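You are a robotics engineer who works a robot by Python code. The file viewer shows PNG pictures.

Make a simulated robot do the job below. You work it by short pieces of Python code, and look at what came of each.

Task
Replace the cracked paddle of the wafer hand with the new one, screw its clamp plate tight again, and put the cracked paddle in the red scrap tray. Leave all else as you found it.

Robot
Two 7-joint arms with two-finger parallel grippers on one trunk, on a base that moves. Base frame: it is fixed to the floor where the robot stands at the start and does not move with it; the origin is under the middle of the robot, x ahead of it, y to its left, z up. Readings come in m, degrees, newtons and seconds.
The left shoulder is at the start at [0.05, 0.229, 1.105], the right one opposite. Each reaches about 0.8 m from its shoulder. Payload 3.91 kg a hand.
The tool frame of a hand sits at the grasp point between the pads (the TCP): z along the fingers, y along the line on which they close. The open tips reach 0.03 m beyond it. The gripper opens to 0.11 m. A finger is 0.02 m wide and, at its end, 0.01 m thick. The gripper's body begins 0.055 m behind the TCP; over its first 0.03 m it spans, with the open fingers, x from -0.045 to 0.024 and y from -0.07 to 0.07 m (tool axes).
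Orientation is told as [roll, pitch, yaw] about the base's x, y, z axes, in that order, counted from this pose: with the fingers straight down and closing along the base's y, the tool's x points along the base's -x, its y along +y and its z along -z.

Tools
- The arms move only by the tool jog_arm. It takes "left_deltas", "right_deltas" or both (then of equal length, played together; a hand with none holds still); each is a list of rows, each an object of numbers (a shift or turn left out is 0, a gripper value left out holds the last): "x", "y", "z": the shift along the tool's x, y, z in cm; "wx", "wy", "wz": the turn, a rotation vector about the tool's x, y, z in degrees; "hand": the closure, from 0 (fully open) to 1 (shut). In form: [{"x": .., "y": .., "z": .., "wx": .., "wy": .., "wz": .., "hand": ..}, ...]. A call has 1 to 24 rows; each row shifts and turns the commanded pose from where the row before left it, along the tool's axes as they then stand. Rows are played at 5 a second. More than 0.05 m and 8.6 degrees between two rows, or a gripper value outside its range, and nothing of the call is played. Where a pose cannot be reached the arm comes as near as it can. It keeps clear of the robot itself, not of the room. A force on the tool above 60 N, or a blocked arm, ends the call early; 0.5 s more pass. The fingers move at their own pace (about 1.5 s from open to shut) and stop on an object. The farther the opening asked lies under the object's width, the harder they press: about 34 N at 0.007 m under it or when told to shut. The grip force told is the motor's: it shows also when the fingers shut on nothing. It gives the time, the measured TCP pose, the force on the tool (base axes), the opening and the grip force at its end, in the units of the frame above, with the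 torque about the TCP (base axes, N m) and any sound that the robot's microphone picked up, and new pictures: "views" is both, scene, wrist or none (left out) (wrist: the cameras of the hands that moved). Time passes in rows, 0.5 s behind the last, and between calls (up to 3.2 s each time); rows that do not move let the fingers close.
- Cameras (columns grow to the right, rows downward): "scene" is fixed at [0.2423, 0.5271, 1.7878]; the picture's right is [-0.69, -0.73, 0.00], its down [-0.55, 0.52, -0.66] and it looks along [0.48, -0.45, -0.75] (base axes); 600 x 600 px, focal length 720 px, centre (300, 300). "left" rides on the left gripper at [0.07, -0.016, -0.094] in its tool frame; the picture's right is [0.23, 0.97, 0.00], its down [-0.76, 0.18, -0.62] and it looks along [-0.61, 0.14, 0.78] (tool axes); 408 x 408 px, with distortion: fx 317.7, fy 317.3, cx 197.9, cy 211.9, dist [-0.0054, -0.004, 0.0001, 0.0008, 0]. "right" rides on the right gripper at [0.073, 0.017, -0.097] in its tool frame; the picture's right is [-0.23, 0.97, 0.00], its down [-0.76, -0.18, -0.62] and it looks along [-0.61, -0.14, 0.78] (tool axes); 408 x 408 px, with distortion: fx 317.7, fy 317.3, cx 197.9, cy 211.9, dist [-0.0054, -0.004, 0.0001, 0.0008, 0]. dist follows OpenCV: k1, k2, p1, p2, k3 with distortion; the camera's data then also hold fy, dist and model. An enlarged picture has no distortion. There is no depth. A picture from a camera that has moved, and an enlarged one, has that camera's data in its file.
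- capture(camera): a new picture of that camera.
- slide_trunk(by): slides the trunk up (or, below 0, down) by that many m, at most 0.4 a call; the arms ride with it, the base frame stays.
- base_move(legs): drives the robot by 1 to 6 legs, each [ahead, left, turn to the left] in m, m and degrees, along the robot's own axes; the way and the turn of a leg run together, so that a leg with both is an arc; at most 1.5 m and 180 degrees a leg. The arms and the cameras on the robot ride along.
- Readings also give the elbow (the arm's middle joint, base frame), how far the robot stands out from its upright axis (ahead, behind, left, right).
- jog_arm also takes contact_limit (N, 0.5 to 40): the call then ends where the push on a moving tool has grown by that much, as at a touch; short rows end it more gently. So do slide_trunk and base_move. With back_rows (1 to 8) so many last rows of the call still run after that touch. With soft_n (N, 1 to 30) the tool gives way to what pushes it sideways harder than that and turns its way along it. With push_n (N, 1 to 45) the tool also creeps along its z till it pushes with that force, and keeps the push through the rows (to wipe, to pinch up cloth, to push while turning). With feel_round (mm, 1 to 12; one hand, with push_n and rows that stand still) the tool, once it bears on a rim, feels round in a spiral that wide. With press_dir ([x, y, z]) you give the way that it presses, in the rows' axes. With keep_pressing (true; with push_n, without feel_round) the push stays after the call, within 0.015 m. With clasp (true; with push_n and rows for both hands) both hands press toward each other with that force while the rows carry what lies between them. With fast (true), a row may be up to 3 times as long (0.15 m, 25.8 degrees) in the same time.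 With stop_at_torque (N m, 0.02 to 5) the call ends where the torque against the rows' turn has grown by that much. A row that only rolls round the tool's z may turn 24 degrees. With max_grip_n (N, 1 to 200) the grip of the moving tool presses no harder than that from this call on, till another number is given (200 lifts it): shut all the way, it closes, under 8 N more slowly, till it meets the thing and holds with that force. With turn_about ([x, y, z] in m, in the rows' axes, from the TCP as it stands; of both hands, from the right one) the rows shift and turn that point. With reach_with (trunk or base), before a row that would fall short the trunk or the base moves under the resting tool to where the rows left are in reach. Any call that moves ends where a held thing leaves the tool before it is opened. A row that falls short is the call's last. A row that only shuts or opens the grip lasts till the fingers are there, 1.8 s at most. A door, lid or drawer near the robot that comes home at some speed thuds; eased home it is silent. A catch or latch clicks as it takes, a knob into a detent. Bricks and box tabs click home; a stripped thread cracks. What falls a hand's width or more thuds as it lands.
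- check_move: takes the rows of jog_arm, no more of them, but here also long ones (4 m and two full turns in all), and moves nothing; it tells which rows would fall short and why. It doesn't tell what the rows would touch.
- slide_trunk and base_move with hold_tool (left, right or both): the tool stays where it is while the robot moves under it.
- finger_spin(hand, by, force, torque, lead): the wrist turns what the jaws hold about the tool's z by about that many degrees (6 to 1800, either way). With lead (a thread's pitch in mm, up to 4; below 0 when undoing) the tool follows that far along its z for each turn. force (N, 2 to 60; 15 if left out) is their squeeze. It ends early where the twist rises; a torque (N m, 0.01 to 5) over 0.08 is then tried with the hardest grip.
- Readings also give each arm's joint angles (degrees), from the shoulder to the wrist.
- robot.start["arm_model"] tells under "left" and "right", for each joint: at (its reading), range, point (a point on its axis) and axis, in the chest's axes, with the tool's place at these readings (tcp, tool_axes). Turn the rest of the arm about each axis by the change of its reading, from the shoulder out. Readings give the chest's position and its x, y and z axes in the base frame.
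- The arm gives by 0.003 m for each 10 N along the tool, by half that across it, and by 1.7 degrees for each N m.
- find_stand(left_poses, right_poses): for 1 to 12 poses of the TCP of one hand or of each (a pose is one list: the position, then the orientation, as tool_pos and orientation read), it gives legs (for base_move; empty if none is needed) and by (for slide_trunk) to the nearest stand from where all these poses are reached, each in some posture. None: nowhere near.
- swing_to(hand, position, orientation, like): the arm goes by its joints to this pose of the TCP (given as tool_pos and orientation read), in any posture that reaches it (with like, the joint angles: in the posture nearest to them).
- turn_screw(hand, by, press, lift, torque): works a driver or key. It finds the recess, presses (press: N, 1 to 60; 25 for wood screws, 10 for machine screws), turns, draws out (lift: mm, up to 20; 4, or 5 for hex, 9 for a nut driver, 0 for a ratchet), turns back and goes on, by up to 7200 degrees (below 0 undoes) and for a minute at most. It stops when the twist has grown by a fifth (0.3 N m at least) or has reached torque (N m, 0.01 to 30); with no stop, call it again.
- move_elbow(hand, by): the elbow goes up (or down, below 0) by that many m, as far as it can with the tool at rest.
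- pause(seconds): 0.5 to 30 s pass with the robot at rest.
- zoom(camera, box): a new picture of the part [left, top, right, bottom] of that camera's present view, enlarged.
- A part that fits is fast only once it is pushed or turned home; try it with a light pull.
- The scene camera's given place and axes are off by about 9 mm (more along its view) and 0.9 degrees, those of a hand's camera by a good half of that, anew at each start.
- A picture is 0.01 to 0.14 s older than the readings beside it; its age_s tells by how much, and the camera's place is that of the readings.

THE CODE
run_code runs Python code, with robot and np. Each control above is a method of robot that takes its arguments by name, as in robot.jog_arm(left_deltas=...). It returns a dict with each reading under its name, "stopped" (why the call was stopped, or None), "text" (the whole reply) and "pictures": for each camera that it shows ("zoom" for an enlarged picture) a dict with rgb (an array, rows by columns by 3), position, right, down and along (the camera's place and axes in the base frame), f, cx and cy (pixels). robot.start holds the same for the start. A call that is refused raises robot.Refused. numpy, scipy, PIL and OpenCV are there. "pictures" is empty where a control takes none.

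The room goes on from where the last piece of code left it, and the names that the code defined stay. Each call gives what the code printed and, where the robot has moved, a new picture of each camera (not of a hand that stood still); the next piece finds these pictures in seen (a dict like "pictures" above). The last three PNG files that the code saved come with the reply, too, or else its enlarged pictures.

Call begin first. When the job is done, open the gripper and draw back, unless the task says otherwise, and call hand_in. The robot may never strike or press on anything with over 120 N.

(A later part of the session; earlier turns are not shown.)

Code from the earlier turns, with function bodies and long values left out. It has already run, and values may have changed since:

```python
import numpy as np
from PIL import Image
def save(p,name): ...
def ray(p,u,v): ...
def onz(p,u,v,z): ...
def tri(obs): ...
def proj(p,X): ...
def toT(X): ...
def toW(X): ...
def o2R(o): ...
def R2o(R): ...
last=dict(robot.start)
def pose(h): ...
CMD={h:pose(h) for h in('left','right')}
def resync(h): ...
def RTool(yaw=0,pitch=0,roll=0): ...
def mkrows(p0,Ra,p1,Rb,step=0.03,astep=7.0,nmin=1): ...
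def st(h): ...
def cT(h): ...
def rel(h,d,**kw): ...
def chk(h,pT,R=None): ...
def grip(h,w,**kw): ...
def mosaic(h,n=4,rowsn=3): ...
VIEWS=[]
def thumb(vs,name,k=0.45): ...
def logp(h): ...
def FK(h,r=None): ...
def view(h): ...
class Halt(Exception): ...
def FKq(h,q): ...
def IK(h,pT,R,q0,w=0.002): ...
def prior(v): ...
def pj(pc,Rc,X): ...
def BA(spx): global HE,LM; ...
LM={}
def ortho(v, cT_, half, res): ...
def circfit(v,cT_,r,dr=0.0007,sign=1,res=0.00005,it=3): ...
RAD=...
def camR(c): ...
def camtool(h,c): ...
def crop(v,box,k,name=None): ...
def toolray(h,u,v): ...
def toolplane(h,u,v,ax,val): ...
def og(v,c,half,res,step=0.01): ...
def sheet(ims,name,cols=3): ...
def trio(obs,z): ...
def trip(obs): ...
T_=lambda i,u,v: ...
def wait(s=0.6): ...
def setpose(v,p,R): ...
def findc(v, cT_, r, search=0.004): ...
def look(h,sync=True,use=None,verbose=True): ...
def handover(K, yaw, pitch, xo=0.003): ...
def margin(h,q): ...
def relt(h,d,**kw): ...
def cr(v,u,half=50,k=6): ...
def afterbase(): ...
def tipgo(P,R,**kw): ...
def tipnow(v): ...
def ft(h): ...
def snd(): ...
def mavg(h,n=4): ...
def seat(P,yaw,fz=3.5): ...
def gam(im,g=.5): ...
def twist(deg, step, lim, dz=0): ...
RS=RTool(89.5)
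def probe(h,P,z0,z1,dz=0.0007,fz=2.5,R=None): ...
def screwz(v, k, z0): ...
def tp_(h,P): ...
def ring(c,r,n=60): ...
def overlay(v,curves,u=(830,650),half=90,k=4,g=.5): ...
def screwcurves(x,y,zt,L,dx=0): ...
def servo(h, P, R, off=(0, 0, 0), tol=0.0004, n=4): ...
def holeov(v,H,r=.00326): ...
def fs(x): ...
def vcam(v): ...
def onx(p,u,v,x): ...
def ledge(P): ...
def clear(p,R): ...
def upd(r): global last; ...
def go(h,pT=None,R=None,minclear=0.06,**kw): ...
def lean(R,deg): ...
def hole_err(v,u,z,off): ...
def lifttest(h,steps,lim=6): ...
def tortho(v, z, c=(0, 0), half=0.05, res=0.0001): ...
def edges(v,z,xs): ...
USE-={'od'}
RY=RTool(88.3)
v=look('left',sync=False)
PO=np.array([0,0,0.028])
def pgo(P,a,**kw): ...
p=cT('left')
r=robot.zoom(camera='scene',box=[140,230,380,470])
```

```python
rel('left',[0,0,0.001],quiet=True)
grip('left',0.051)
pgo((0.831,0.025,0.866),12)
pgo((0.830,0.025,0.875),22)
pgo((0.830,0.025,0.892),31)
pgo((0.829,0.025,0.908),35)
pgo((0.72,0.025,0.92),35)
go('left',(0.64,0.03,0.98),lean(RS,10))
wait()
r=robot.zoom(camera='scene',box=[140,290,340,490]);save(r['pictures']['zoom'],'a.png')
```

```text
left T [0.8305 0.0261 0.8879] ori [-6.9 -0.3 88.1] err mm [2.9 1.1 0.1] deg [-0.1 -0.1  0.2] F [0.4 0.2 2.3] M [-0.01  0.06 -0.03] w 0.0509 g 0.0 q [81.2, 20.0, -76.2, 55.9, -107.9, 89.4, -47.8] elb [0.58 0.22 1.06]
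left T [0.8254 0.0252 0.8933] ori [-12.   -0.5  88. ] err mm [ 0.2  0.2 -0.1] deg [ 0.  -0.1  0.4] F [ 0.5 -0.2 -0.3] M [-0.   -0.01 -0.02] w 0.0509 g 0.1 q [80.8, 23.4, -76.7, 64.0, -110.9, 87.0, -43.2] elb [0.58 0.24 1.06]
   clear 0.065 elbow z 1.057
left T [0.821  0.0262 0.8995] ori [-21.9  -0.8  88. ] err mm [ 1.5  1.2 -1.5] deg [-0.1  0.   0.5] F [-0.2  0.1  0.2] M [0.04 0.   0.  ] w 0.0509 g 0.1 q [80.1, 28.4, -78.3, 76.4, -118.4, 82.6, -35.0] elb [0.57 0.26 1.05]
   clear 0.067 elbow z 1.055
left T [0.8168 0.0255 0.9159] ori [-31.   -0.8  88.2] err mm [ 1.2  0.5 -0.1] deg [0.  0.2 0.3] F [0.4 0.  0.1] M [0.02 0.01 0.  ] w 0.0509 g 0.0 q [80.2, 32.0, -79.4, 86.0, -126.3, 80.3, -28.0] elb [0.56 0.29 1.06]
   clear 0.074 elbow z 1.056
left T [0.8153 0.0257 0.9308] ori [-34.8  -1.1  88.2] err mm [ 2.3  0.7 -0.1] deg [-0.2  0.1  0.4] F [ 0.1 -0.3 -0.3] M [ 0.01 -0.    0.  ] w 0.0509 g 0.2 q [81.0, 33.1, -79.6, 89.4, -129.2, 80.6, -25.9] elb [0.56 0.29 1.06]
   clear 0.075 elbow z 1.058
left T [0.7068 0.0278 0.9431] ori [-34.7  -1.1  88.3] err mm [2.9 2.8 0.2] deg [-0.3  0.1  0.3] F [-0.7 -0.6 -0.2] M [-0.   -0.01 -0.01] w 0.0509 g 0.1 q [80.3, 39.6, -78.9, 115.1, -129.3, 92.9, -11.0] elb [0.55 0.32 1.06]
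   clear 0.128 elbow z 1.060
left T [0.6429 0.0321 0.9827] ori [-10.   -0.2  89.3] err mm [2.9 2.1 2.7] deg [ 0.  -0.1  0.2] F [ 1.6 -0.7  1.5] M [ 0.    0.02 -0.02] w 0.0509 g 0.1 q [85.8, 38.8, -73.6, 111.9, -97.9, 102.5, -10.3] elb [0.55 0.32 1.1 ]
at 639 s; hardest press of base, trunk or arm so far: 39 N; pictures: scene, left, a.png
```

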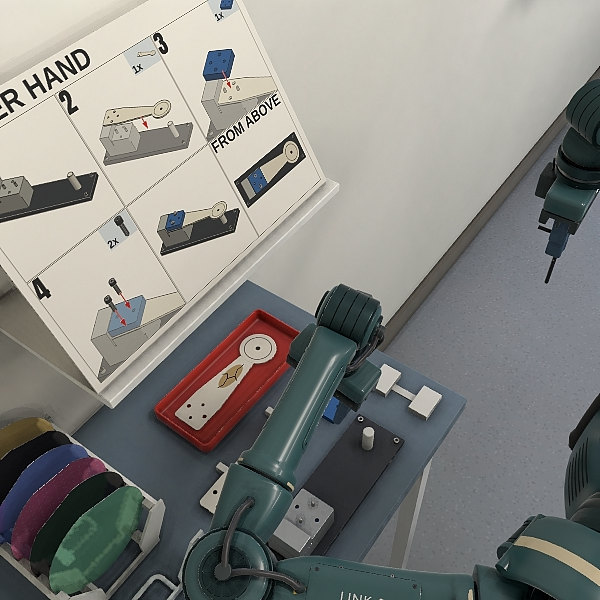

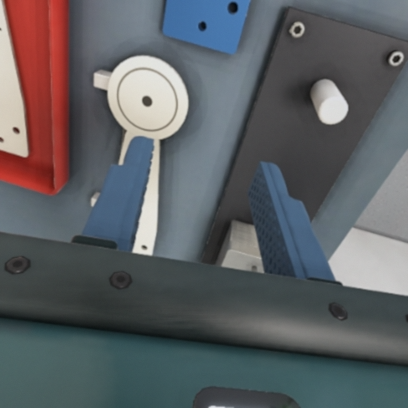

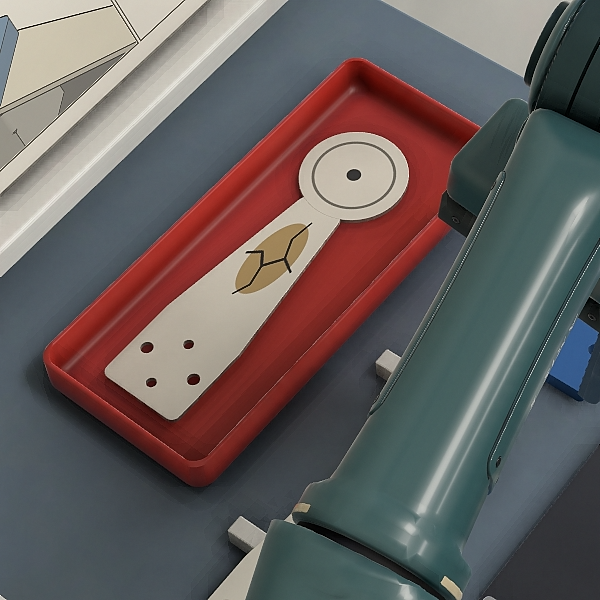

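```python
go('left',(0.61,0.08,1.0),RS)
r=upd(robot.slide_trunk(by=0.05,hold_tool='both'));wait();resync('left');resync('right')
r=upd(robot.move_elbow(hand='left',by=0.06));st('left')
go('left',(0.60,0.10,1.01),RS);v1=look('left')
go('left',(0.59,0.15,1.01),RTool(180));v2=look('left')
RN=RTool(-90.5)
go('left',(0.60,0.135,0.99),RN);v3=look('left')
sheet([og(x,(0.587,0.1525,0.8977),0.032,0.00012,0.005) for x in(v1,v2,v3)],'a.png',3);Image.fromarray(v3['img']).save('b.png')
```

```text
left T [0.6121 0.0814 0.9999] ori [ 0.   0.1 89.2] err mm [ 2.1  1.4 -0.1] deg [-0.   0.1  0.3] F [ 0.3  0.8 -0.3] M [-0.02  0.   -0.01] w 0.0509 g 0.0 q [91.9, 48.1, -76.0, 114.2, -82.4, 103.4, -13.7] elb [0.53 0.36 1.12]
left T [0.6121 0.0817 0.9982] ori [ 0.   0.1 89.3] err mm [ 0.   0.  -0.1] deg [ 0.  -0.  -0.1] F [-0.1 -0.1  0.4] M [-0.01  0.03 -0.04] w 0.0509 g 0.0 q [103.8, 49.3, -100.3, 116.2, -81.8, 86.2, -15.1] elb [0.52 0.37 1.21]
left T [0.6004 0.0991 1.011 ] ori [-0.1  0.1 89.6] err mm [ 0.4 -0.9  1. ] deg [ 0.1  0.1 -0.1] F [ 0.1 -0.3  0.7] M [0.04 0.01 0.03] w 0.0509 g 0.0 q [105.4, 53.5, -99.3, 119.9, -80.6, 88.0, -14.9] elb [0.51 0.39 1.21]
view 68 ['nB', 'nF', 'nL', 'nR'] rms px 0.21 tool [0.6001 0.0994 1.0113] [-0.04  0.1  89.69] vs cmd [ 0.14 -0.62  1.28] [-0.1  -0.04  0.19] vs read [-0.4  0.2  0.3]
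left T [0.5889 0.1496 1.0099] ori [   0.    -0.1 -179.9] err mm [-1.1 -0.4 -0.1] deg [-0.  -0.1 -0.1] F [ 0.2 -0.5  0. ] M [0.04 0.01 0.03] w 0.0509 g 0.1 q [109.5, 63.4, -103.4, 123.8, -80.4, 88.7, 69.3] elb [0.47 0.42 1.21]
view 69 ['bFL', 'bFR'] rms px 0.03 tool [0.59   0.1503 1.0097] [  -0.05   -0.09 -179.89] vs cmd [-0.01  0.26 -0.34] [0.05 0.09 0.11] vs read [1.1 0.4 0.3]
left T [0.5994 0.1352 0.9915] ori [  0.   -0.1 -90.3] err mm [-0.6  0.2  1.5] deg [-0.  -0.1 -0.2] F [ 0.6 -0.5 -0.5] M [-0.03  0.01  0.01] w 0.0509 g 0.0 q [108.5, 59.7, -107.2, 121.7, -82.6, 84.1, 160.0] elb [0.48 0.41 1.21]
view 70 ['nB', 'nF', 'nL', 'nR', 'qL'] rms px 0.43 tool [0.6005 0.1349 0.9901] [  0.02  -0.16 -90.28] vs cmd [ 0.55 -0.08  0.07] [-0.16 -0.02  0.22] vs read [ 1.5 -0.3 -1.3]
at 652 s; hardest press of base, trunk or arm so far: 39 N; pictures: scene, left, a.png, b.png
```

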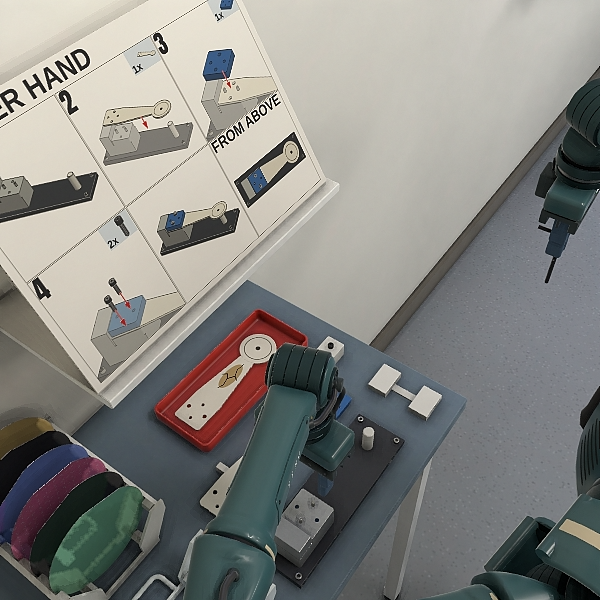

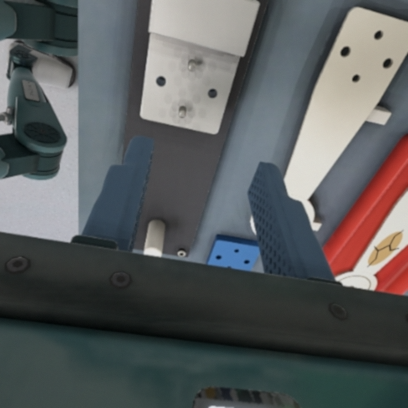

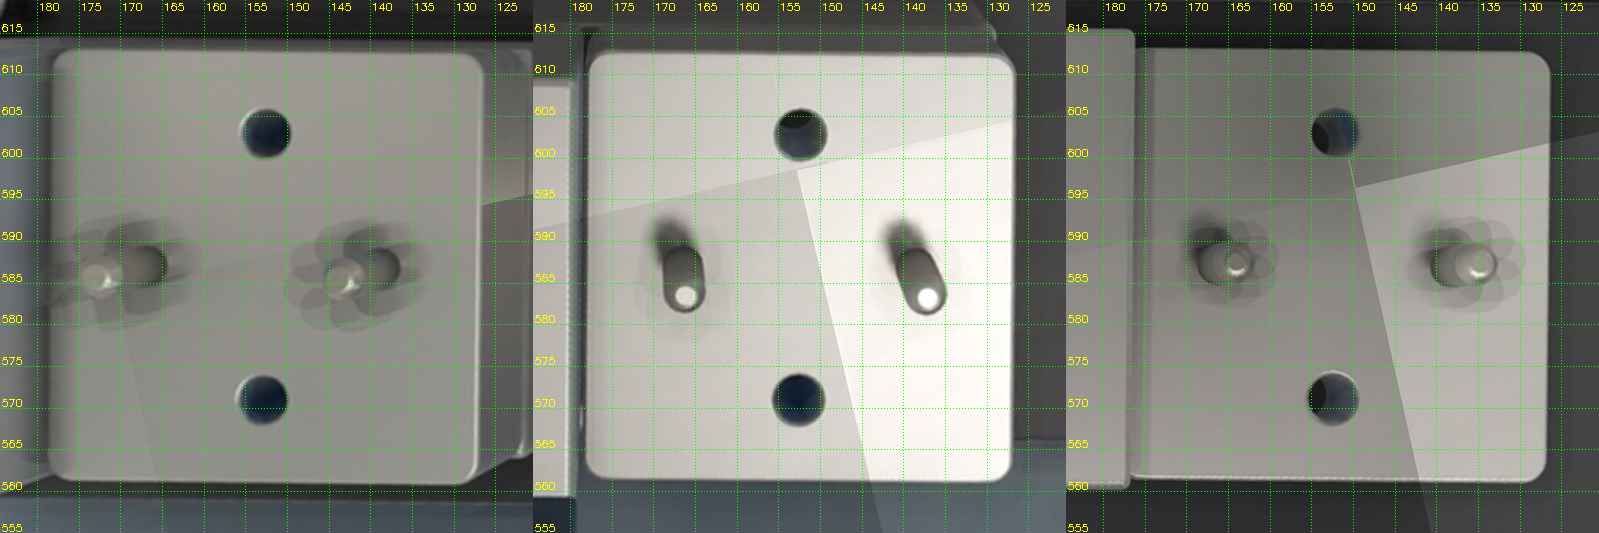

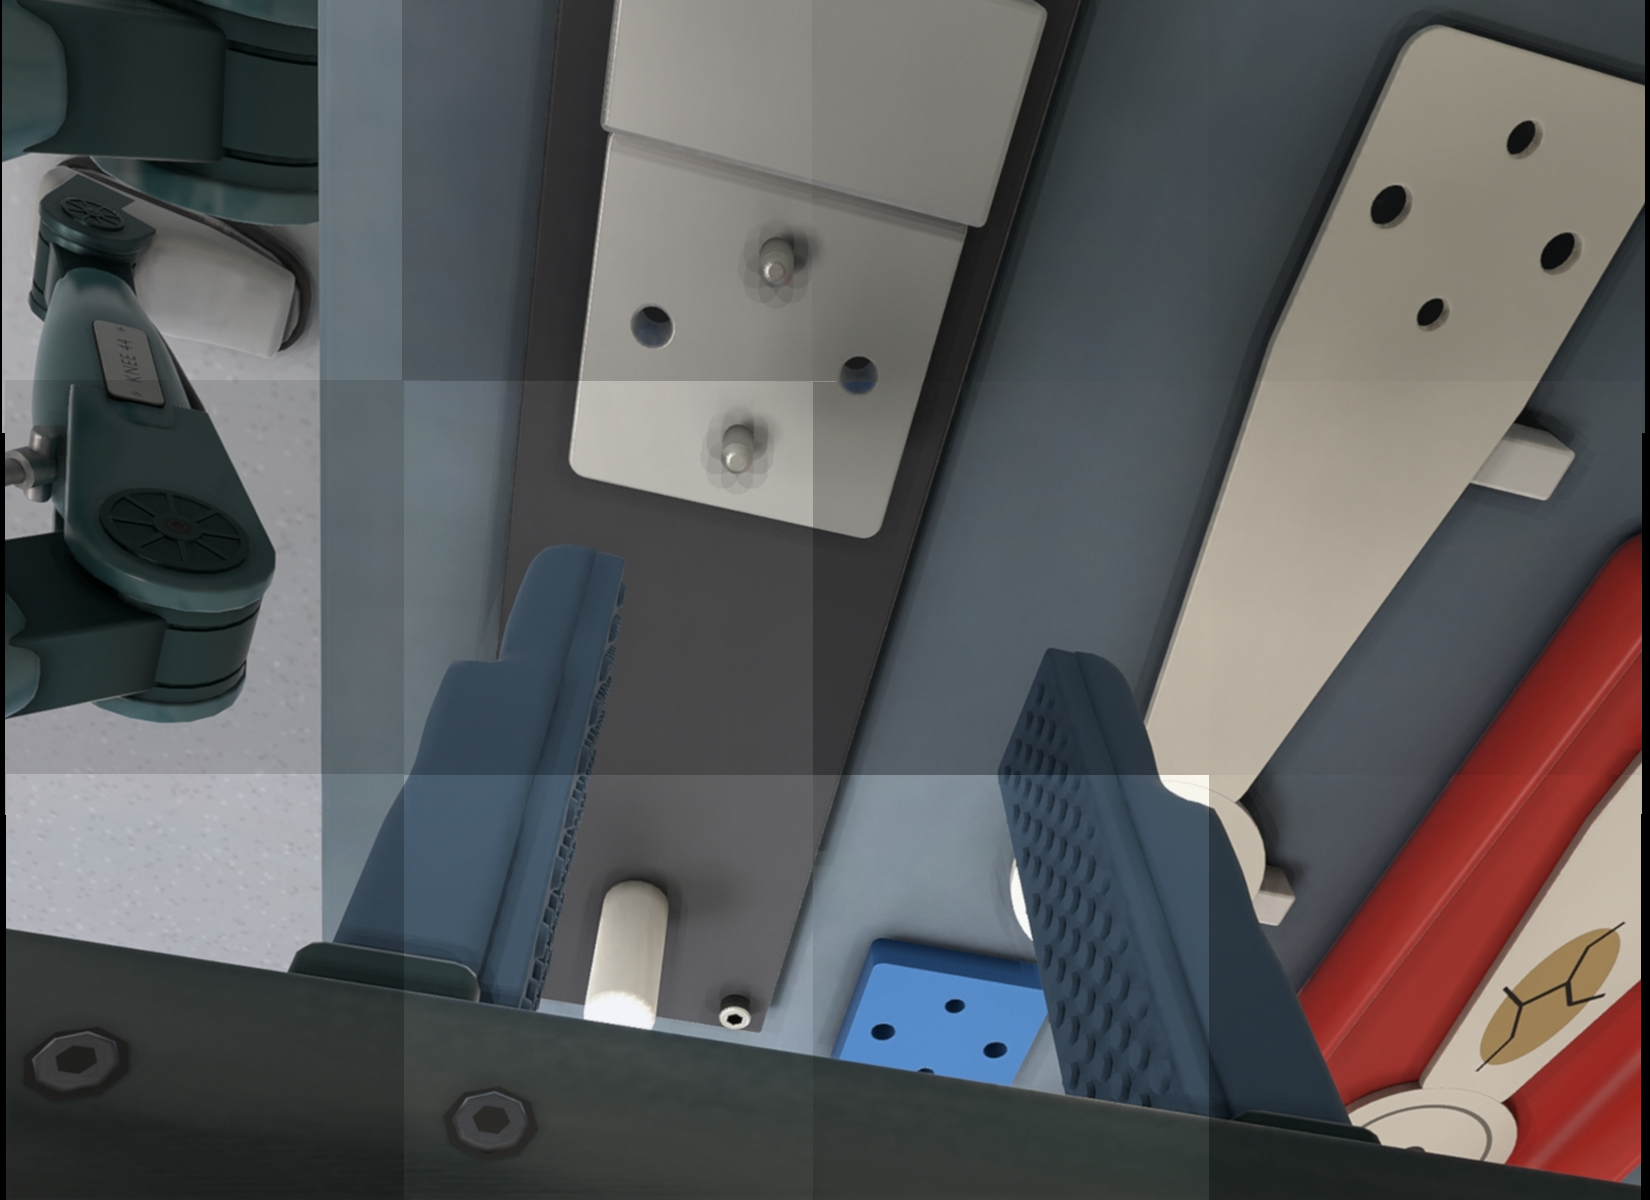

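```python
for k,P in[('tF',(0.571,0.1526,0.8977)),('tB',(0.603,0.1524,0.8977))]:
    cs=[circfit(x,np.array(P),.0031) for x in(v1,v2,v3)];print(k,cs)
    X,e=trio([(len(VIEWS)-3+i,c[0][0]*1000,c[0][1]*1000) for i,c in enumerate(cs)],0.8977);print(X,e);LM[k]=toW(X);RAD[k]=np.median([c[1] for c in cs]);USE.add(k)
sheet([og(x,(0.705,0.14,0.860),0.05,0.0002,0.01) for x in(v1,v3)],'b.png',2)
GN=np.array([0.7026,0.1294])
grip('left',0.060)
go('left',(0.655,0.1294,0.97),RN)
go('left',(0.66,0.1294,0.915),RN,step=0.015)
go('left',(*GN,0.910),RN,step=0.015)
v=servo('left',(*GN,0.905),RN,tol=.0003,n=3)
Image.fromarray(v['img']).save('a.png')
```

```text
tF [(array([0.571 , 0.1529, 0.8977]), np.float64(0.00285360511614987), 2.253913070751669e-05), (array([0.5709, 0.1526, 0.8977]), np.float64(0.003098461184501483), 3.39282974485819e-05), (array([0.5711, 0.1523, 0.8977]), np.float64(0.003007246542313478), 3.732662617165534e-05)]
[0.5711 0.1526 0.8983] [0.02 0.09 0.07]
tB [(array([0.603 , 0.1525, 0.8977]), np.float64(0.002807913900502406), 1.842269199346421e-05), (array([0.6027, 0.1523, 0.8977]), np.float64(0.0030480235444551368), 6.171198831814007e-05), (array([0.6031, 0.1522, 0.8977]), np.float64(0.002851345391253796), 3.7736600107994716e-05)]
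[0.603  0.1523 0.8982] [0.08 0.14 0.09]
left T [0.5992 0.1353 0.9914] ori [  0.   -0.2 -90.5] err mm [-1.4  0.3  1.3] deg [-0.  -0.2 -0. ] F [-0.1  0.4 -0.6] M [ 0.04 -0.01 -0.02] w 0.0598 g 0.0 q [108.5, 59.7, -107.2, 121.8, -82.6, 84.1, 159.8] elb [0.48 0.41 1.21]
left T [0.6555 0.131  0.9696] ori [ -0.1   0.2 -90.3] err mm [ 0.5  1.6 -0.4] deg [ 0.1  0.2 -0.2] F [ 0.   0.  -0.4] M [ 0.02 -0.04  0.01] w 0.0598 g 0.0 q [104.1, 53.9, -107.4, 109.2, -84.0, 82.0, 153.1] elb [0.5  0.39 1.2 ]
left T [0.6586 0.1307 0.9162] ori [  0.    0.2 -90.3] err mm [-1.4  1.3  1.2] deg [ 0.   0.2 -0.2] F [-0.4  0.1 -0.3] M [ 0.    0.   -0.01] w 0.0598 g 0.2 q [100.6, 52.3, -112.1, 107.7, -88.0, 75.2, 153.3] elb [0.51 0.38 1.19]
left T [0.7027 0.1304 0.9102] ori [ -0.1   0.2 -90.3] err mm [0.1 1.  0.2] deg [ 0.1  0.2 -0.2] F [0.4 0.  0. ] M [-0.02  0.02  0.04] w 0.0598 g 0.0 q [98.3, 47.8, -110.8, 96.5, -86.0, 75.1, 146.5] elb [0.53 0.36 1.18]
servo ['nF'] err mm [ 0.02 -1.2   0.71] ori [  0.     0.19 -90.3 ]
servo ['nF'] err mm [-0.14  0.61 -0.17] ori [ -0.    0.2 -90.3]
servo ['nF'] err mm [-0.94  0.12  0.52] ori [ -0.     0.19 -90.3 ]
at 659 s; hardest press of base, trunk or arm so far: 39 N; pictures: scene, left, b.png, a.png
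```

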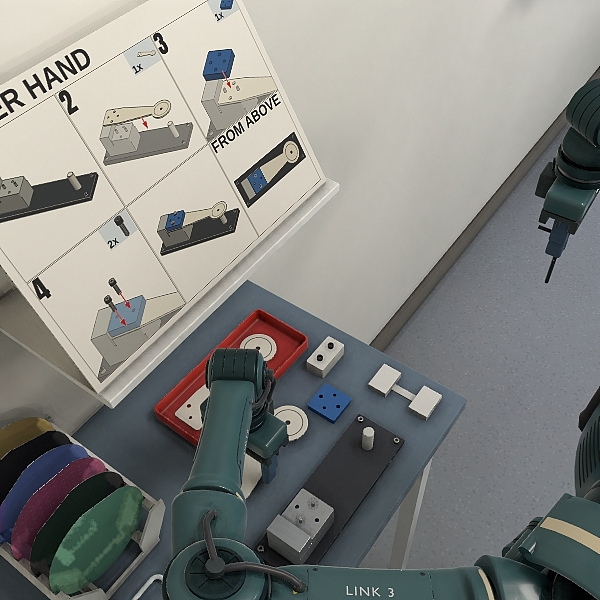

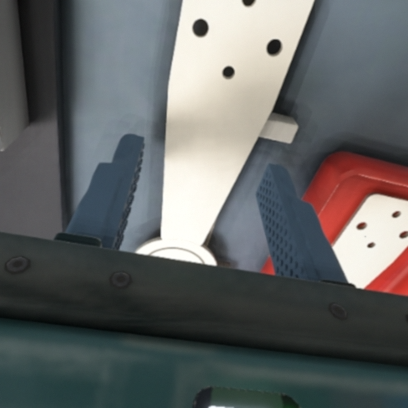

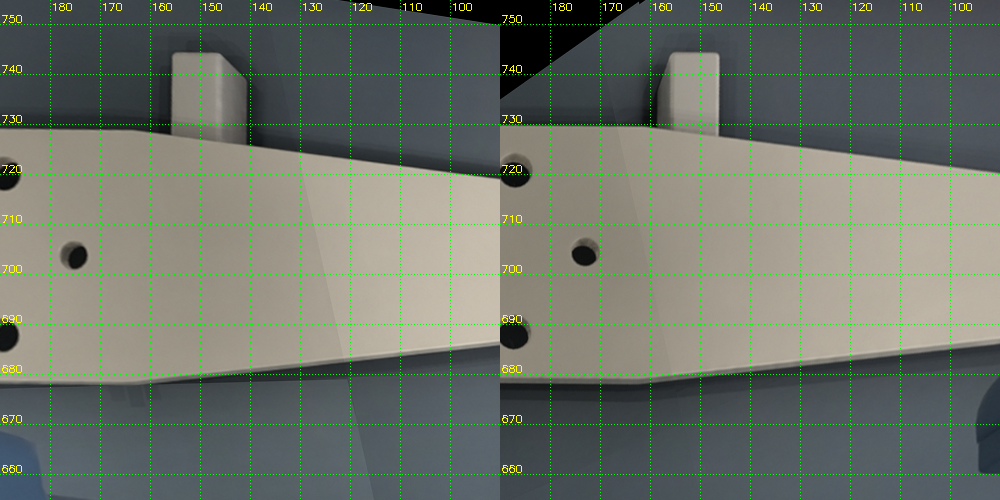

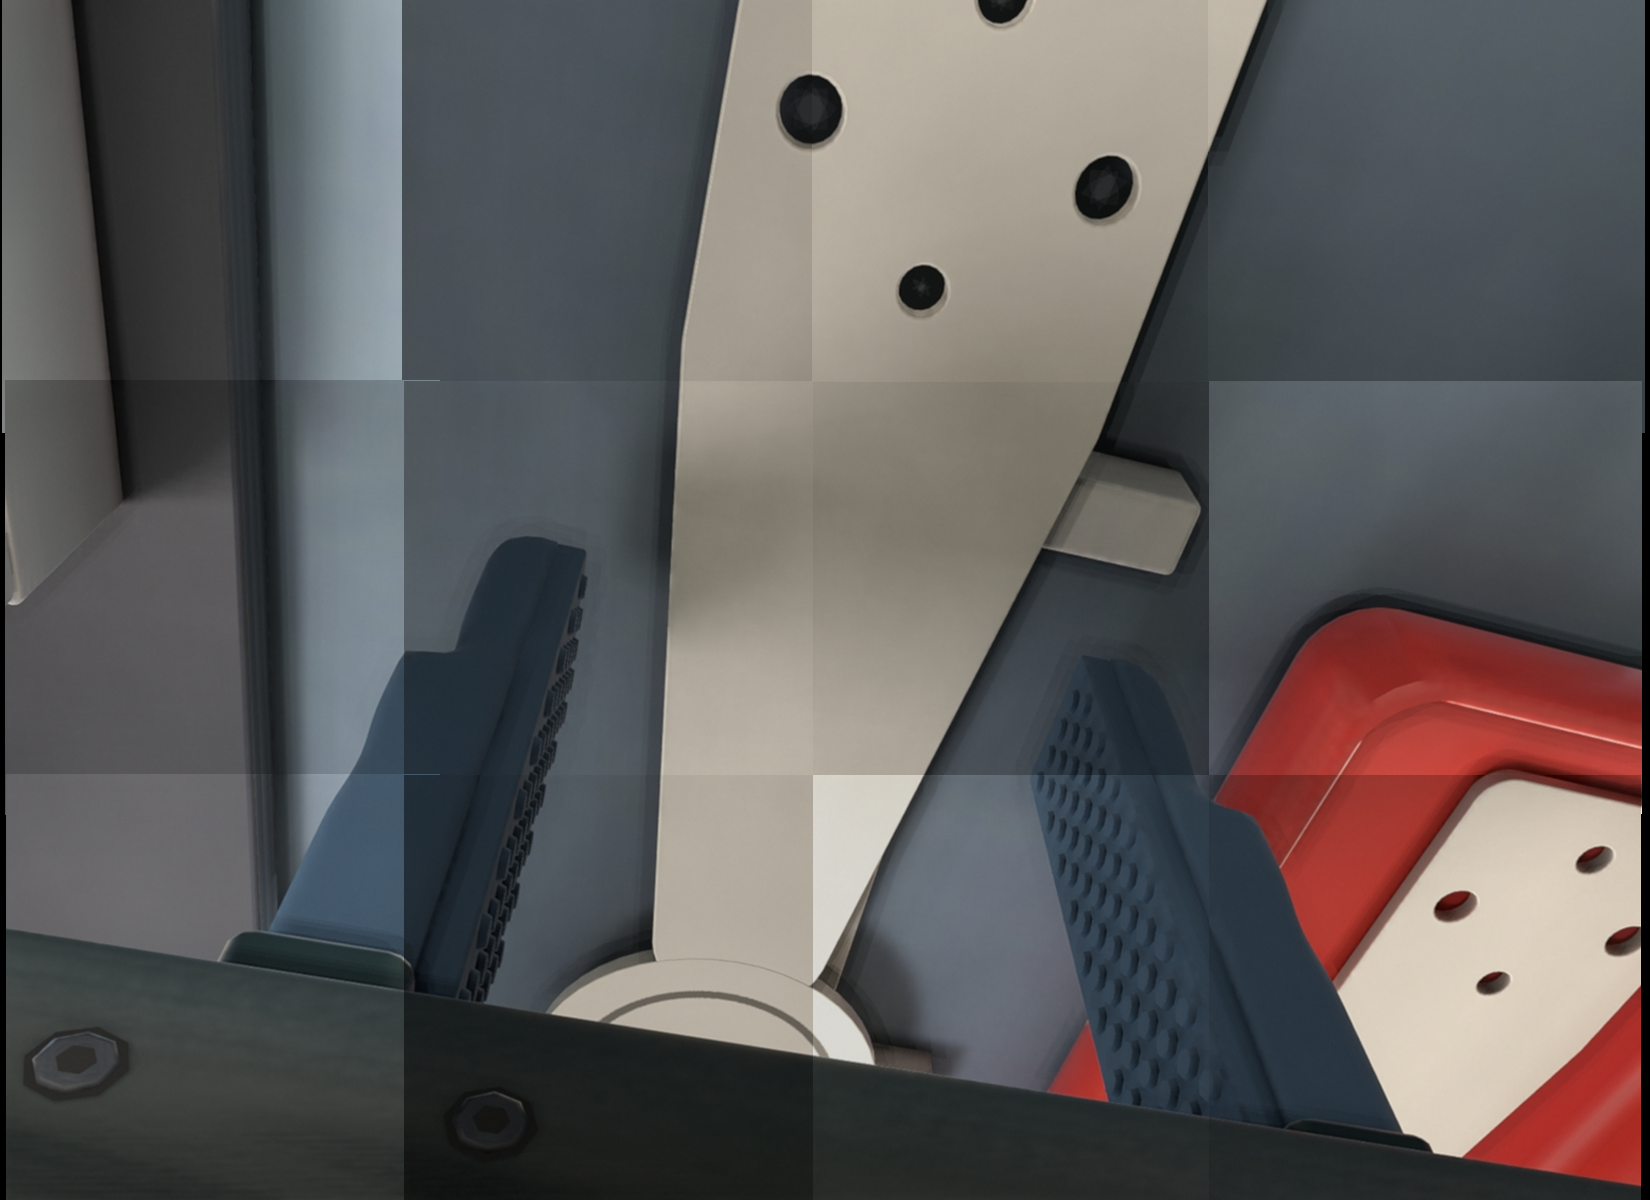

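```python
GN=np.array([0.7026,0.1322])
go('left',(*GN,0.8885),RN,step=0.005,contact_limit=4)
v=look('left',sync=False,use={'nF','nB','nR'})
def edges(v,z,xs):
    im=np.log(tortho(v,z,c=(0.02,0),half=0.06).astype(float)[...,0]+10);out=[]
    for x in xs:
        i=int((0.08-x)/0.0001);row=im[i-2:i+3].mean(0);g=row[4:]-row[:-4]
        w=min(25,25-(0.030-x)*1000*0.121);a=int(600-w*10);b=int(600+w*10)
        l=np.argmax(g[a-30:a+30])+a-30+2;r_=np.argmin(g[b-30:b+30])+b-30+2;out.append((x*1000,(l+.5)*.1-60,(r_+.5)*.1-60,((l+r_)/2+.5)*.1-60))
    return np.array(out)
E=edges(v,0.0254,[0.058,0.05,0.04,0.032,0.005,-0.005,-0.015,-0.025,-0.035]);print(E)
cf=np.polyfit(E[:,0],E[:,3],1);print('yaw',np.degrees(cf[0]),'offset',cf[1])
Image.fromarray(tortho(v,0.0254,c=(0.02,0),half=0.06)).save('a.png')
```

```text
left T [0.703  0.1336 0.8872] ori [  0.    0.2 -90.3] err mm [ 0.4  1.4 -1.3] deg [ 0.   0.2 -0.2] F [-0.7 -0.3 -0.2] M [ 0.01 -0.02 -0.01] w 0.0598 g 0.1 q [96.3, 47.6, -112.8, 95.7, -87.6, 71.7, 146.3] elb [0.53 0.36 1.17]
view 74 ['nF'] rms px 0.00 tool [0.7025 0.1321 0.8881] [ -0.    0.2 -90.3] vs cmd [-0.13 -0.1  -0.44] [0.2 0.  0.2] vs read [-0.5 -1.4  0.7]
[[ 58.   -24.65  25.25   0.3 ]
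 [ 50.   -24.65  25.25   0.3 ]
 [ 40.   -24.75  25.25   0.25]
 [ 32.   -24.75  25.25   0.25]
 [  5.   -21.95  22.15   0.1 ]
 [ -5.   -20.65  20.95   0.15]
 [-15.   -19.55  19.65   0.05]
 [-25.   -18.35  18.45   0.05]
 [-35.   -17.25  17.25   0.  ]]
yaw 0.19061974649821814 offset 0.12229678549448741
at 660 s; hardest press of base, trunk or arm so far: 39 N; pictures: scene, left, a.png
```

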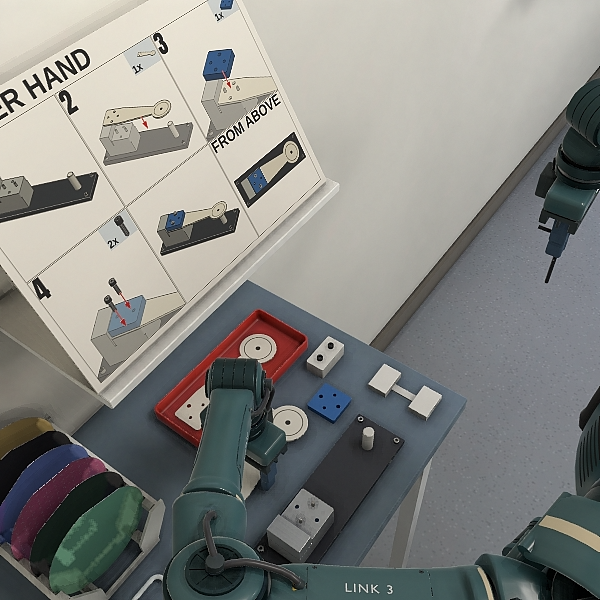

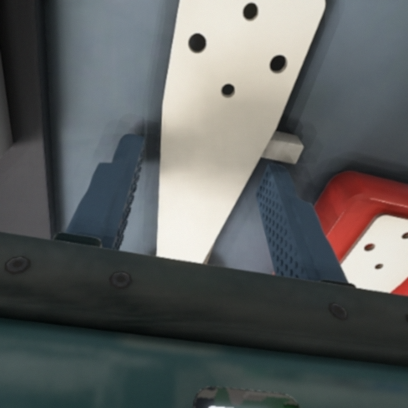

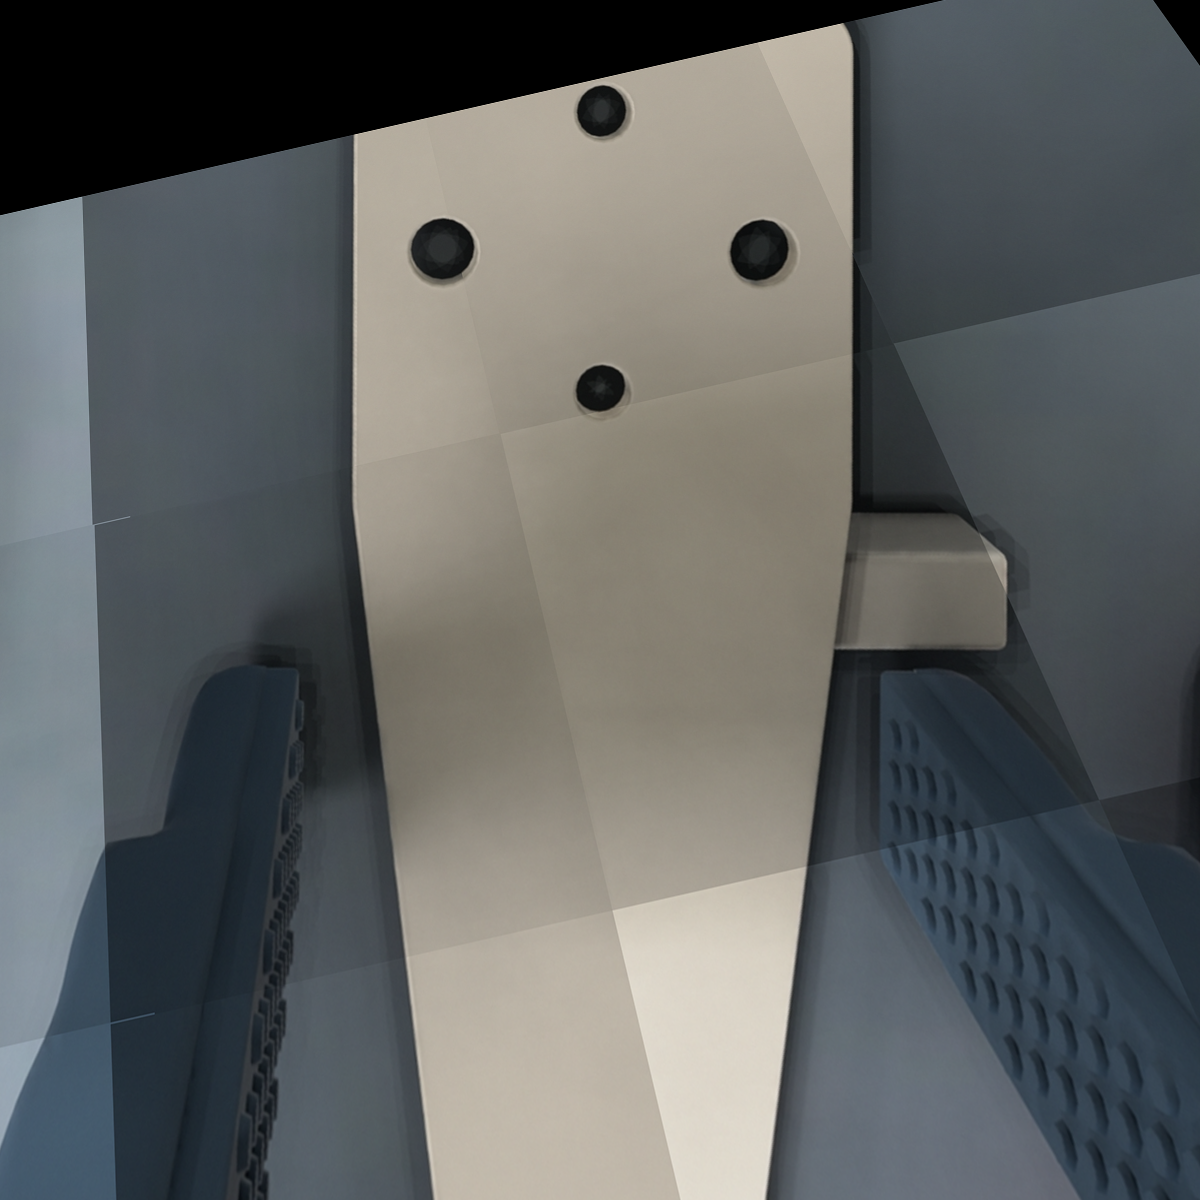

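```python
vpre=v
grip('left',0.0,max_grip_n=200);wait();st('left');print(ft('left'))
lifttest('left',[0.002,0.003,0.005,0.01])
USE-={'nR','nL','nF','nB','nd'}
v=look('left',sync=False)
E=edges(v,0.0254,[0.058,0.05,0.04,0.032,-0.005,-0.015,-0.025,-0.035]);print(E,E[:,2]-E[:,1])
cf=np.polyfit(E[:,0],E[:,3],1);print('yaw',np.degrees(cf[0]),'offset',cf[1])
Image.fromarray(tortho(v,0.0254,c=(0.02,0),half=0.06)).save('a.png')
```

```text
left T [0.703  0.1335 0.8874] ori [  0.    0.2 -90.3] err mm [ 0.4  1.3 -1.1] deg [ 0.   0.2 -0.2] F [ 0.5 -0.   0.2] M [0.04 0.01 0.  ] w 0.0439 g 33.8 q [96.3, 47.6, -112.8, 95.6, -87.5, 71.7, 146.3] elb [0.53 0.36 1.17]
left T [0.703  0.1335 0.8874] ori [  0.    0.2 -90.3] err mm [ 0.4  1.3 -1.1] deg [ 0.   0.2 -0.2] F [-1.1 -0.2  0.2] M [-0.    0.03  0.01] w 0.0439 g 34.0 q [96.3, 47.6, -112.8, 95.6, -87.5, 71.7, 146.3] elb [0.53 0.36 1.17]
(array([0.0533, 0.1116, 0.02  ]), array([-0.0038,  0.0314,  0.01  ]))
0.8905 [ 0.2 -0.  -0.6] [ 0.05 -0.01  0.07] 0.0439
0.8935 [-0.1 -0.1 -0.6] [ 0.04  0.03 -0.01] 0.0439
0.8985 [-0.2 -0.4 -0.6] [0.05 0.02 0.04] 0.0439
0.9085 [ 0.2  0.3 -0.8] [ 0.04 -0.01  0.02] 0.0439
view 75 [] rms px -1.00 tool [0.7027 0.1326 0.9079] [  0.    0.2 -90.3] vs cmd [ 0.12  0.42 -0.65] [ 0.2 -0.   0.2] vs read [-0.1 -0.4  0.7]
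[[ 58.   -24.85  25.05   0.1 ]
 [ 50.   -24.85  25.05   0.1 ]
 [ 40.   -24.95  25.05   0.05]
 [ 32.   -24.95  24.95   0.  ]
 [ -5.   -22.05  20.75  -0.65]
 [-15.   -19.75  19.55  -0.1 ]
 [-25.   -18.55  18.25  -0.15]
 [-35.   -17.35  17.05  -0.15]] [49.9 49.9 50.  49.9 42.8 39.3 36.8 34.4]
yaw 0.22426223401190337 offset -0.14892642964231947
at 667 s; hardest press of base, trunk or arm so far: 39 N; pictures: scene, left, a.png
```

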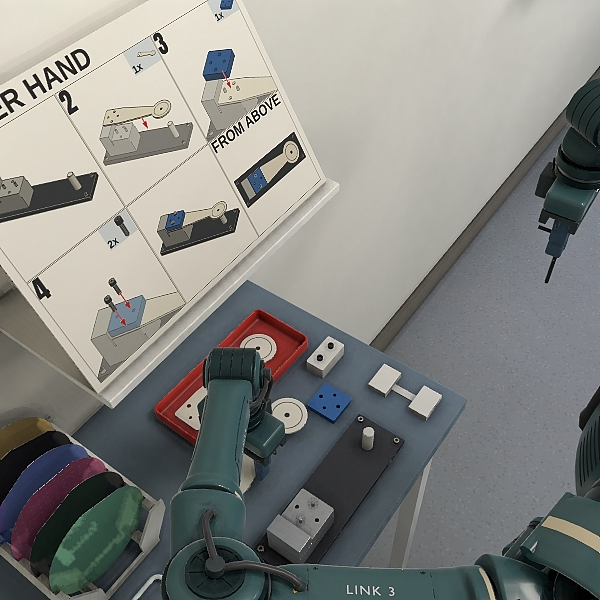

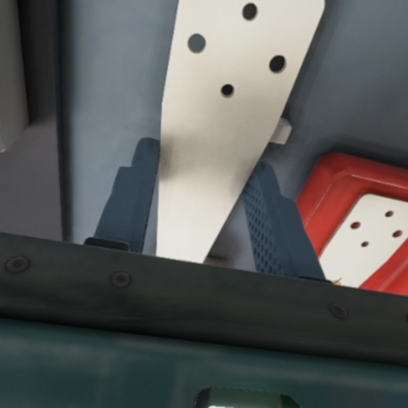

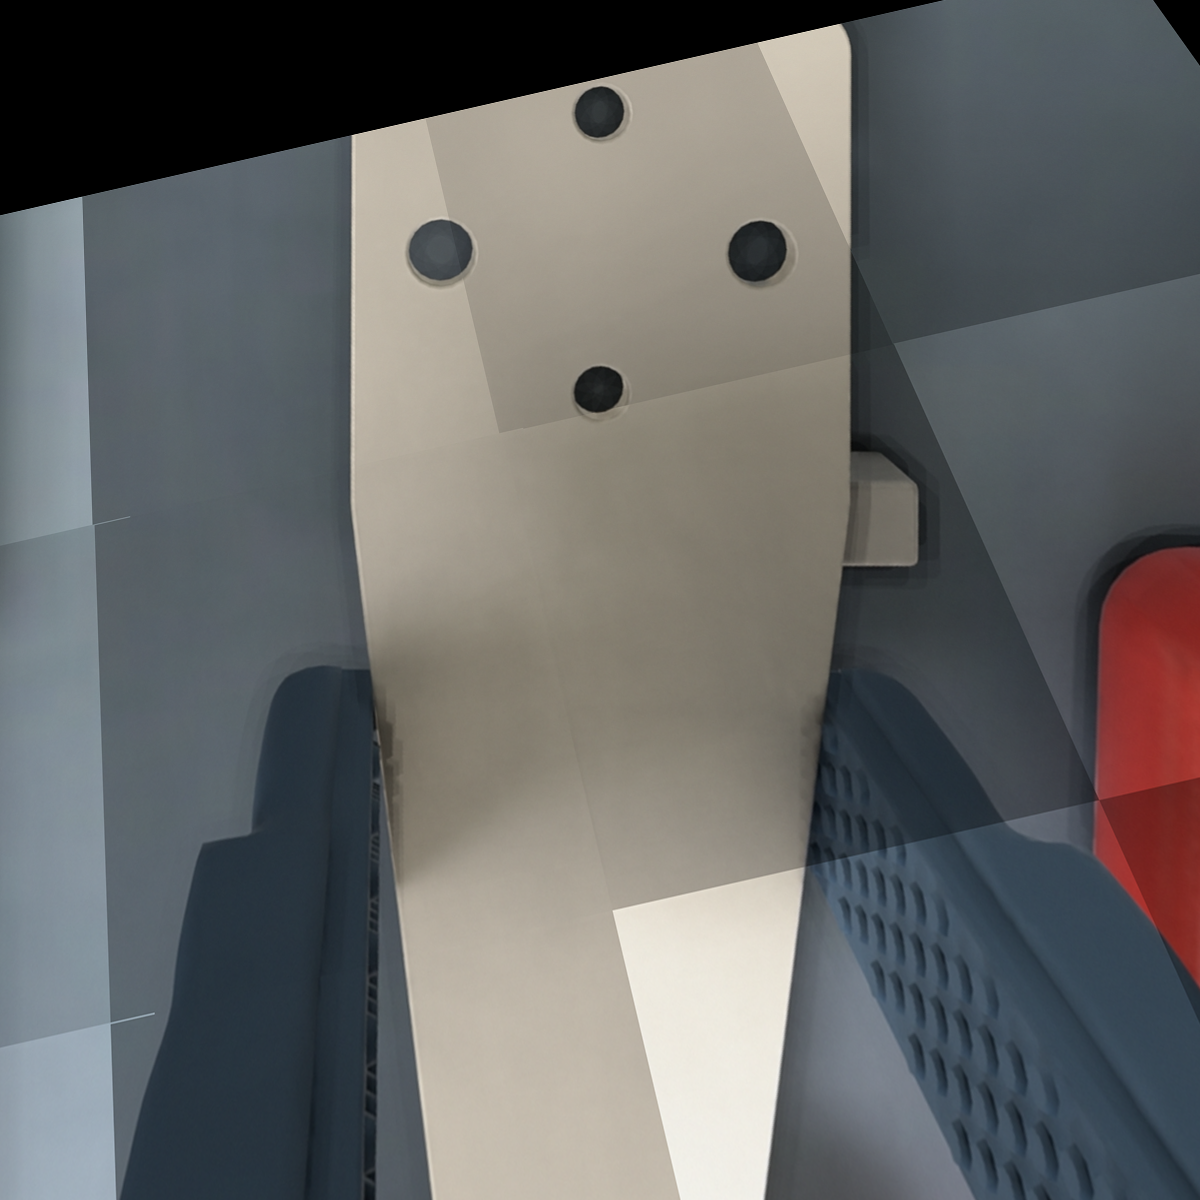

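```python
HP=np.array([0.0547,0.0001,0.0284])   # middle of the hole pattern, paddle's underside
rel('left',[-0.04,0,0.004],step=0.01)
go('left',(0.66,0.11,0.96),RN,step=0.015)
go('left',(0.645,0.098,0.955),RN,step=0.015)
v=look('left')
RN2=RTool(-90.35)
CMD['left']=(v['tool'][0],v['tool'][1])
SEAT=np.array([0.5870,0.1525,0.8980])
go('left',SEAT+[0,0,0.02]-toT(RN2@HP),RN2,step=0.015)
v=look('left',use={'bBR','bFR','qL','qB','qF','qR'})
Image.fromarray(gam(tortho(v,0.0284,c=(0.045,0),half=0.04,res=0.00007),.7)).save('a.png')
r=robot.zoom(camera='scene',box=[255,455,355,555]);save(r['pictures']['zoom'],'b.png')
```

```text
left T [0.6628 0.133  0.9112] ori [  0.1   0.2 -90.4] err mm [ 0.2  0.8 -1.3] deg [-0.1  0.2 -0.1] F [ 0.3  0.3 -0.8] M [ 0.06 -0.02  0.01] w 0.0439 g 33.6 q [99.4, 52.4, -112.0, 106.5, -88.7, 74.6, 152.4] elb [0.51 0.38 1.18]
left T [0.6602 0.1095 0.9596] ori [  0.    0.2 -90.4] err mm [ 0.2 -0.5 -0.4] deg [ 0.   0.2 -0.1] F [ 0.6  0.2 -1.2] M [-0.02  0.01  0.01] w 0.0439 g 34.2 q [103.6, 49.8, -108.3, 107.1, -84.0, 80.3, 154.9] elb [0.52 0.37 1.2 ]
left T [0.6453 0.0981 0.9542] ori [  0.1   0.2 -90.3] err mm [ 0.3  0.1 -0.8] deg [-0.1  0.2 -0.2] F [-0.4  0.4 -0.9] M [ 0.02 -0.    0.01] w 0.0439 g 33.5 q [103.4, 49.0, -109.1, 110.2, -84.9, 78.8, 158.7] elb [0.52 0.36 1.2 ]
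view 76 ['bFR', 'qB', 'tB'] rms px 0.09 tool [0.6453 0.099  0.9545] [  0.18   0.14 -90.3 ] vs cmd [ 0.35  1.02 -0.49] [ 0.14 -0.18  0.2 ] vs read [-0.2  0.7  0. ]
left T [0.5862 0.0978 0.9472] ori [ -0.2  -0.1 -90.3] err mm [-0.4 -0.   0.8] deg [ 0.2 -0.1 -0. ] F [-0.  -0.7 -0.8] M [ 0.03 -0.01 -0.01] w 0.0439 g 33.6 q [103.1, 52.8, -109.4, 122.9, -87.9, 78.3, 168.1] elb [0.51 0.38 1.2 ]
view 77 ['bFR', 'qF'] rms px 0.23 tool [0.5871 0.0956 0.9468] [ -0.86   0.07 -89.79] vs cmd [ 0.52 -2.18  0.4 ] [0.07 0.86 0.56] vs read [ 0.9 -1.9 -0.4]
at 673 s; hardest press of base, trunk or arm so far: 39 N; pictures: scene, left, a.png, b.png
```

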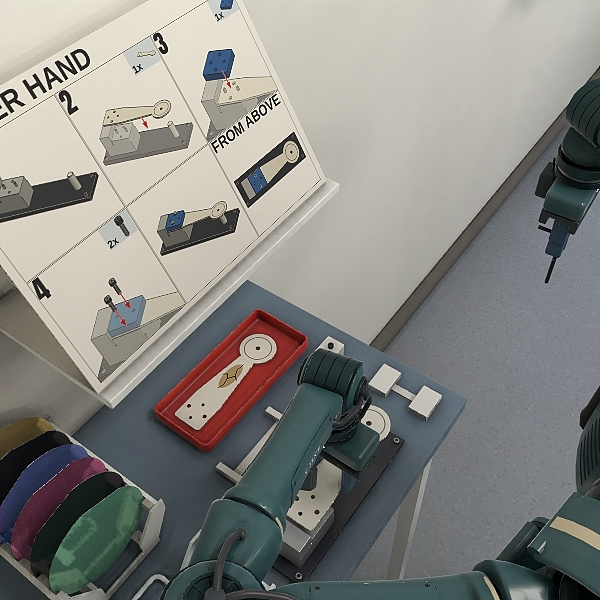

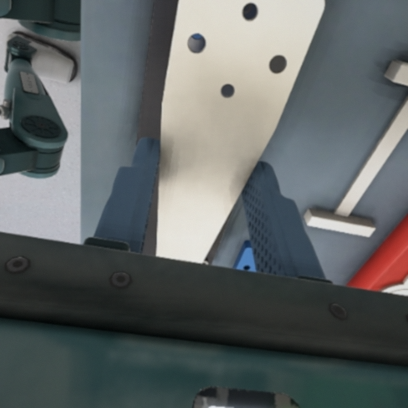

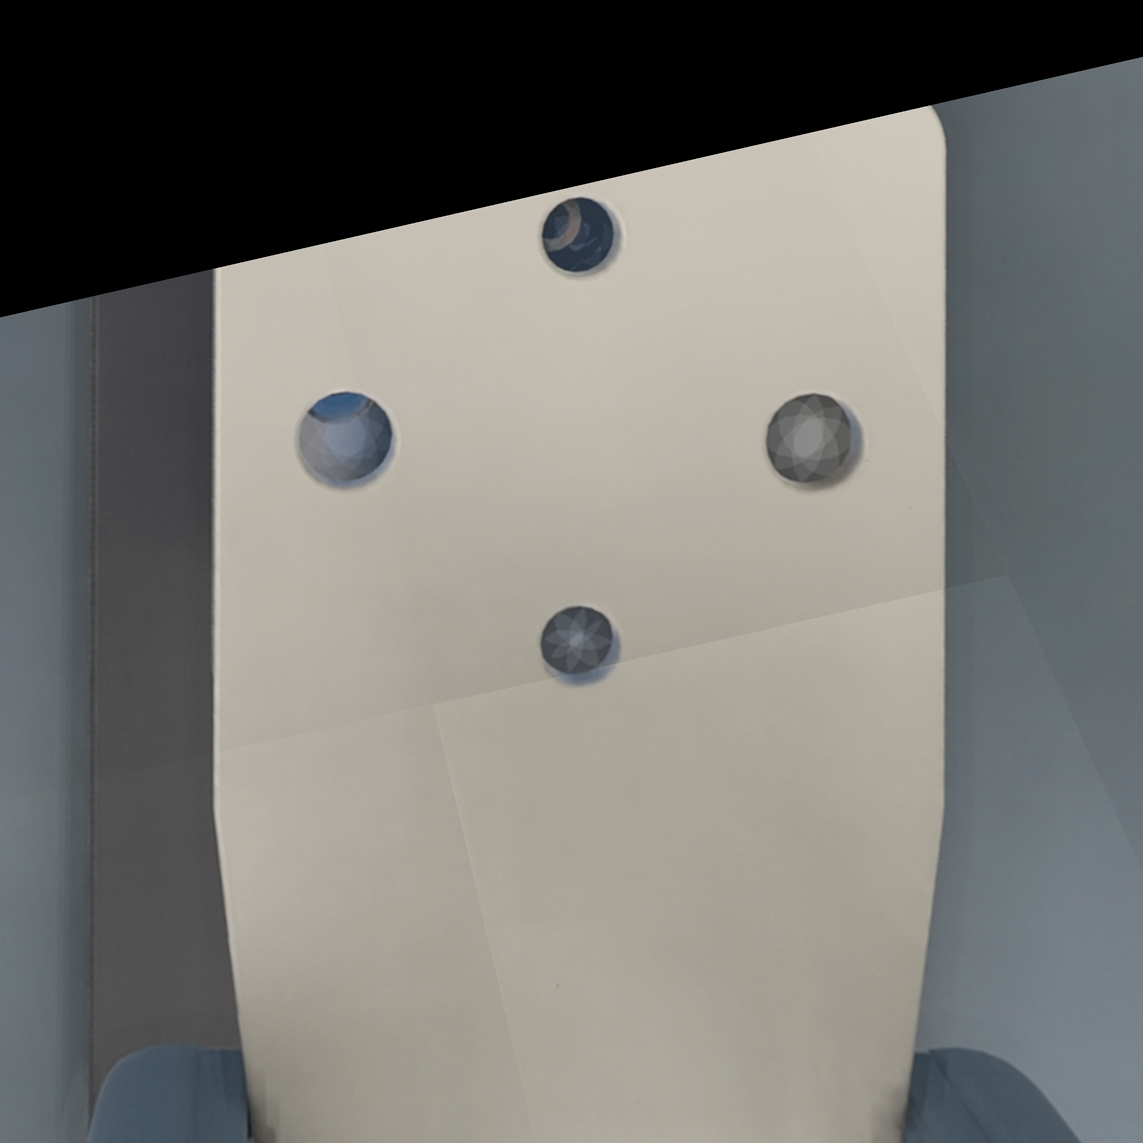

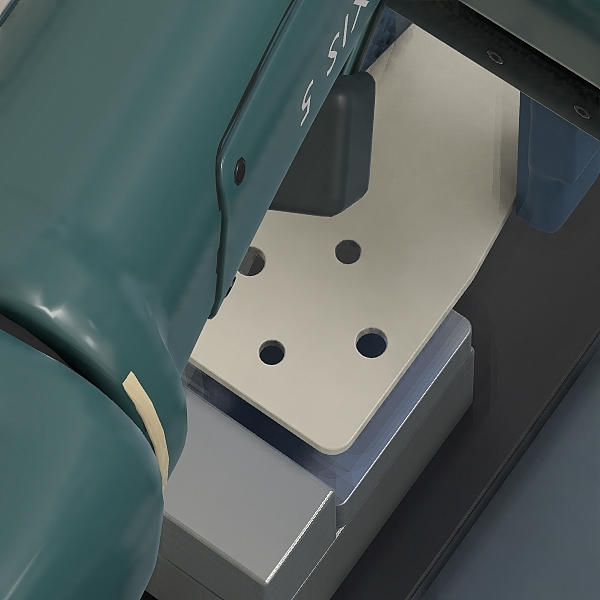

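```python
CMD['left']=(toW(SEAT+[0,0,0.02])-RN2@HP,RN2)
relt('left',[0.0002,0.0002,0.0])
rel('left',[0,0,-0.008],step=0.002,contact_limit=3)
wait();v=view('left')
Image.fromarray(gam(tortho(v,0.0284,c=(0.055,0),half=0.022,res=0.00004),.7)).save('a.png')
r=robot.zoom(camera='scene',box=[255,455,355,555]);save(r['pictures']['zoom'],'b.png')
```

```text
left T [0.5862 0.0975 0.9472] ori [ -0.3   0.  -90.5] err mm [-0.6 -0.5  0.8] deg [0.3 0.  0.1] F [0.4 0.  0.4] M [ 0.01  0.02 -0.02] w 0.0439 g 34.0 q [103.1, 52.7, -109.4, 122.9, -87.8, 78.3, 168.0] elb [0.51 0.38 1.2 ]
left T [0.5857 0.0976 0.9398] ori [ -0.3  -0.1 -90.5] err mm [-1.1 -0.4  1.4] deg [ 0.3 -0.1  0.2] F [ 0.6  0.4 -1.5] M [ 0.    0.02 -0.01] w 0.0439 g 34.2 q [102.1, 52.5, -109.9, 122.7, -88.9, 77.5, 168.2] elb [0.51 0.38 1.2 ]
at 675 s; hardest press of base, trunk or arm so far: 39 N; pictures: scene, left, a.png, b.png
```

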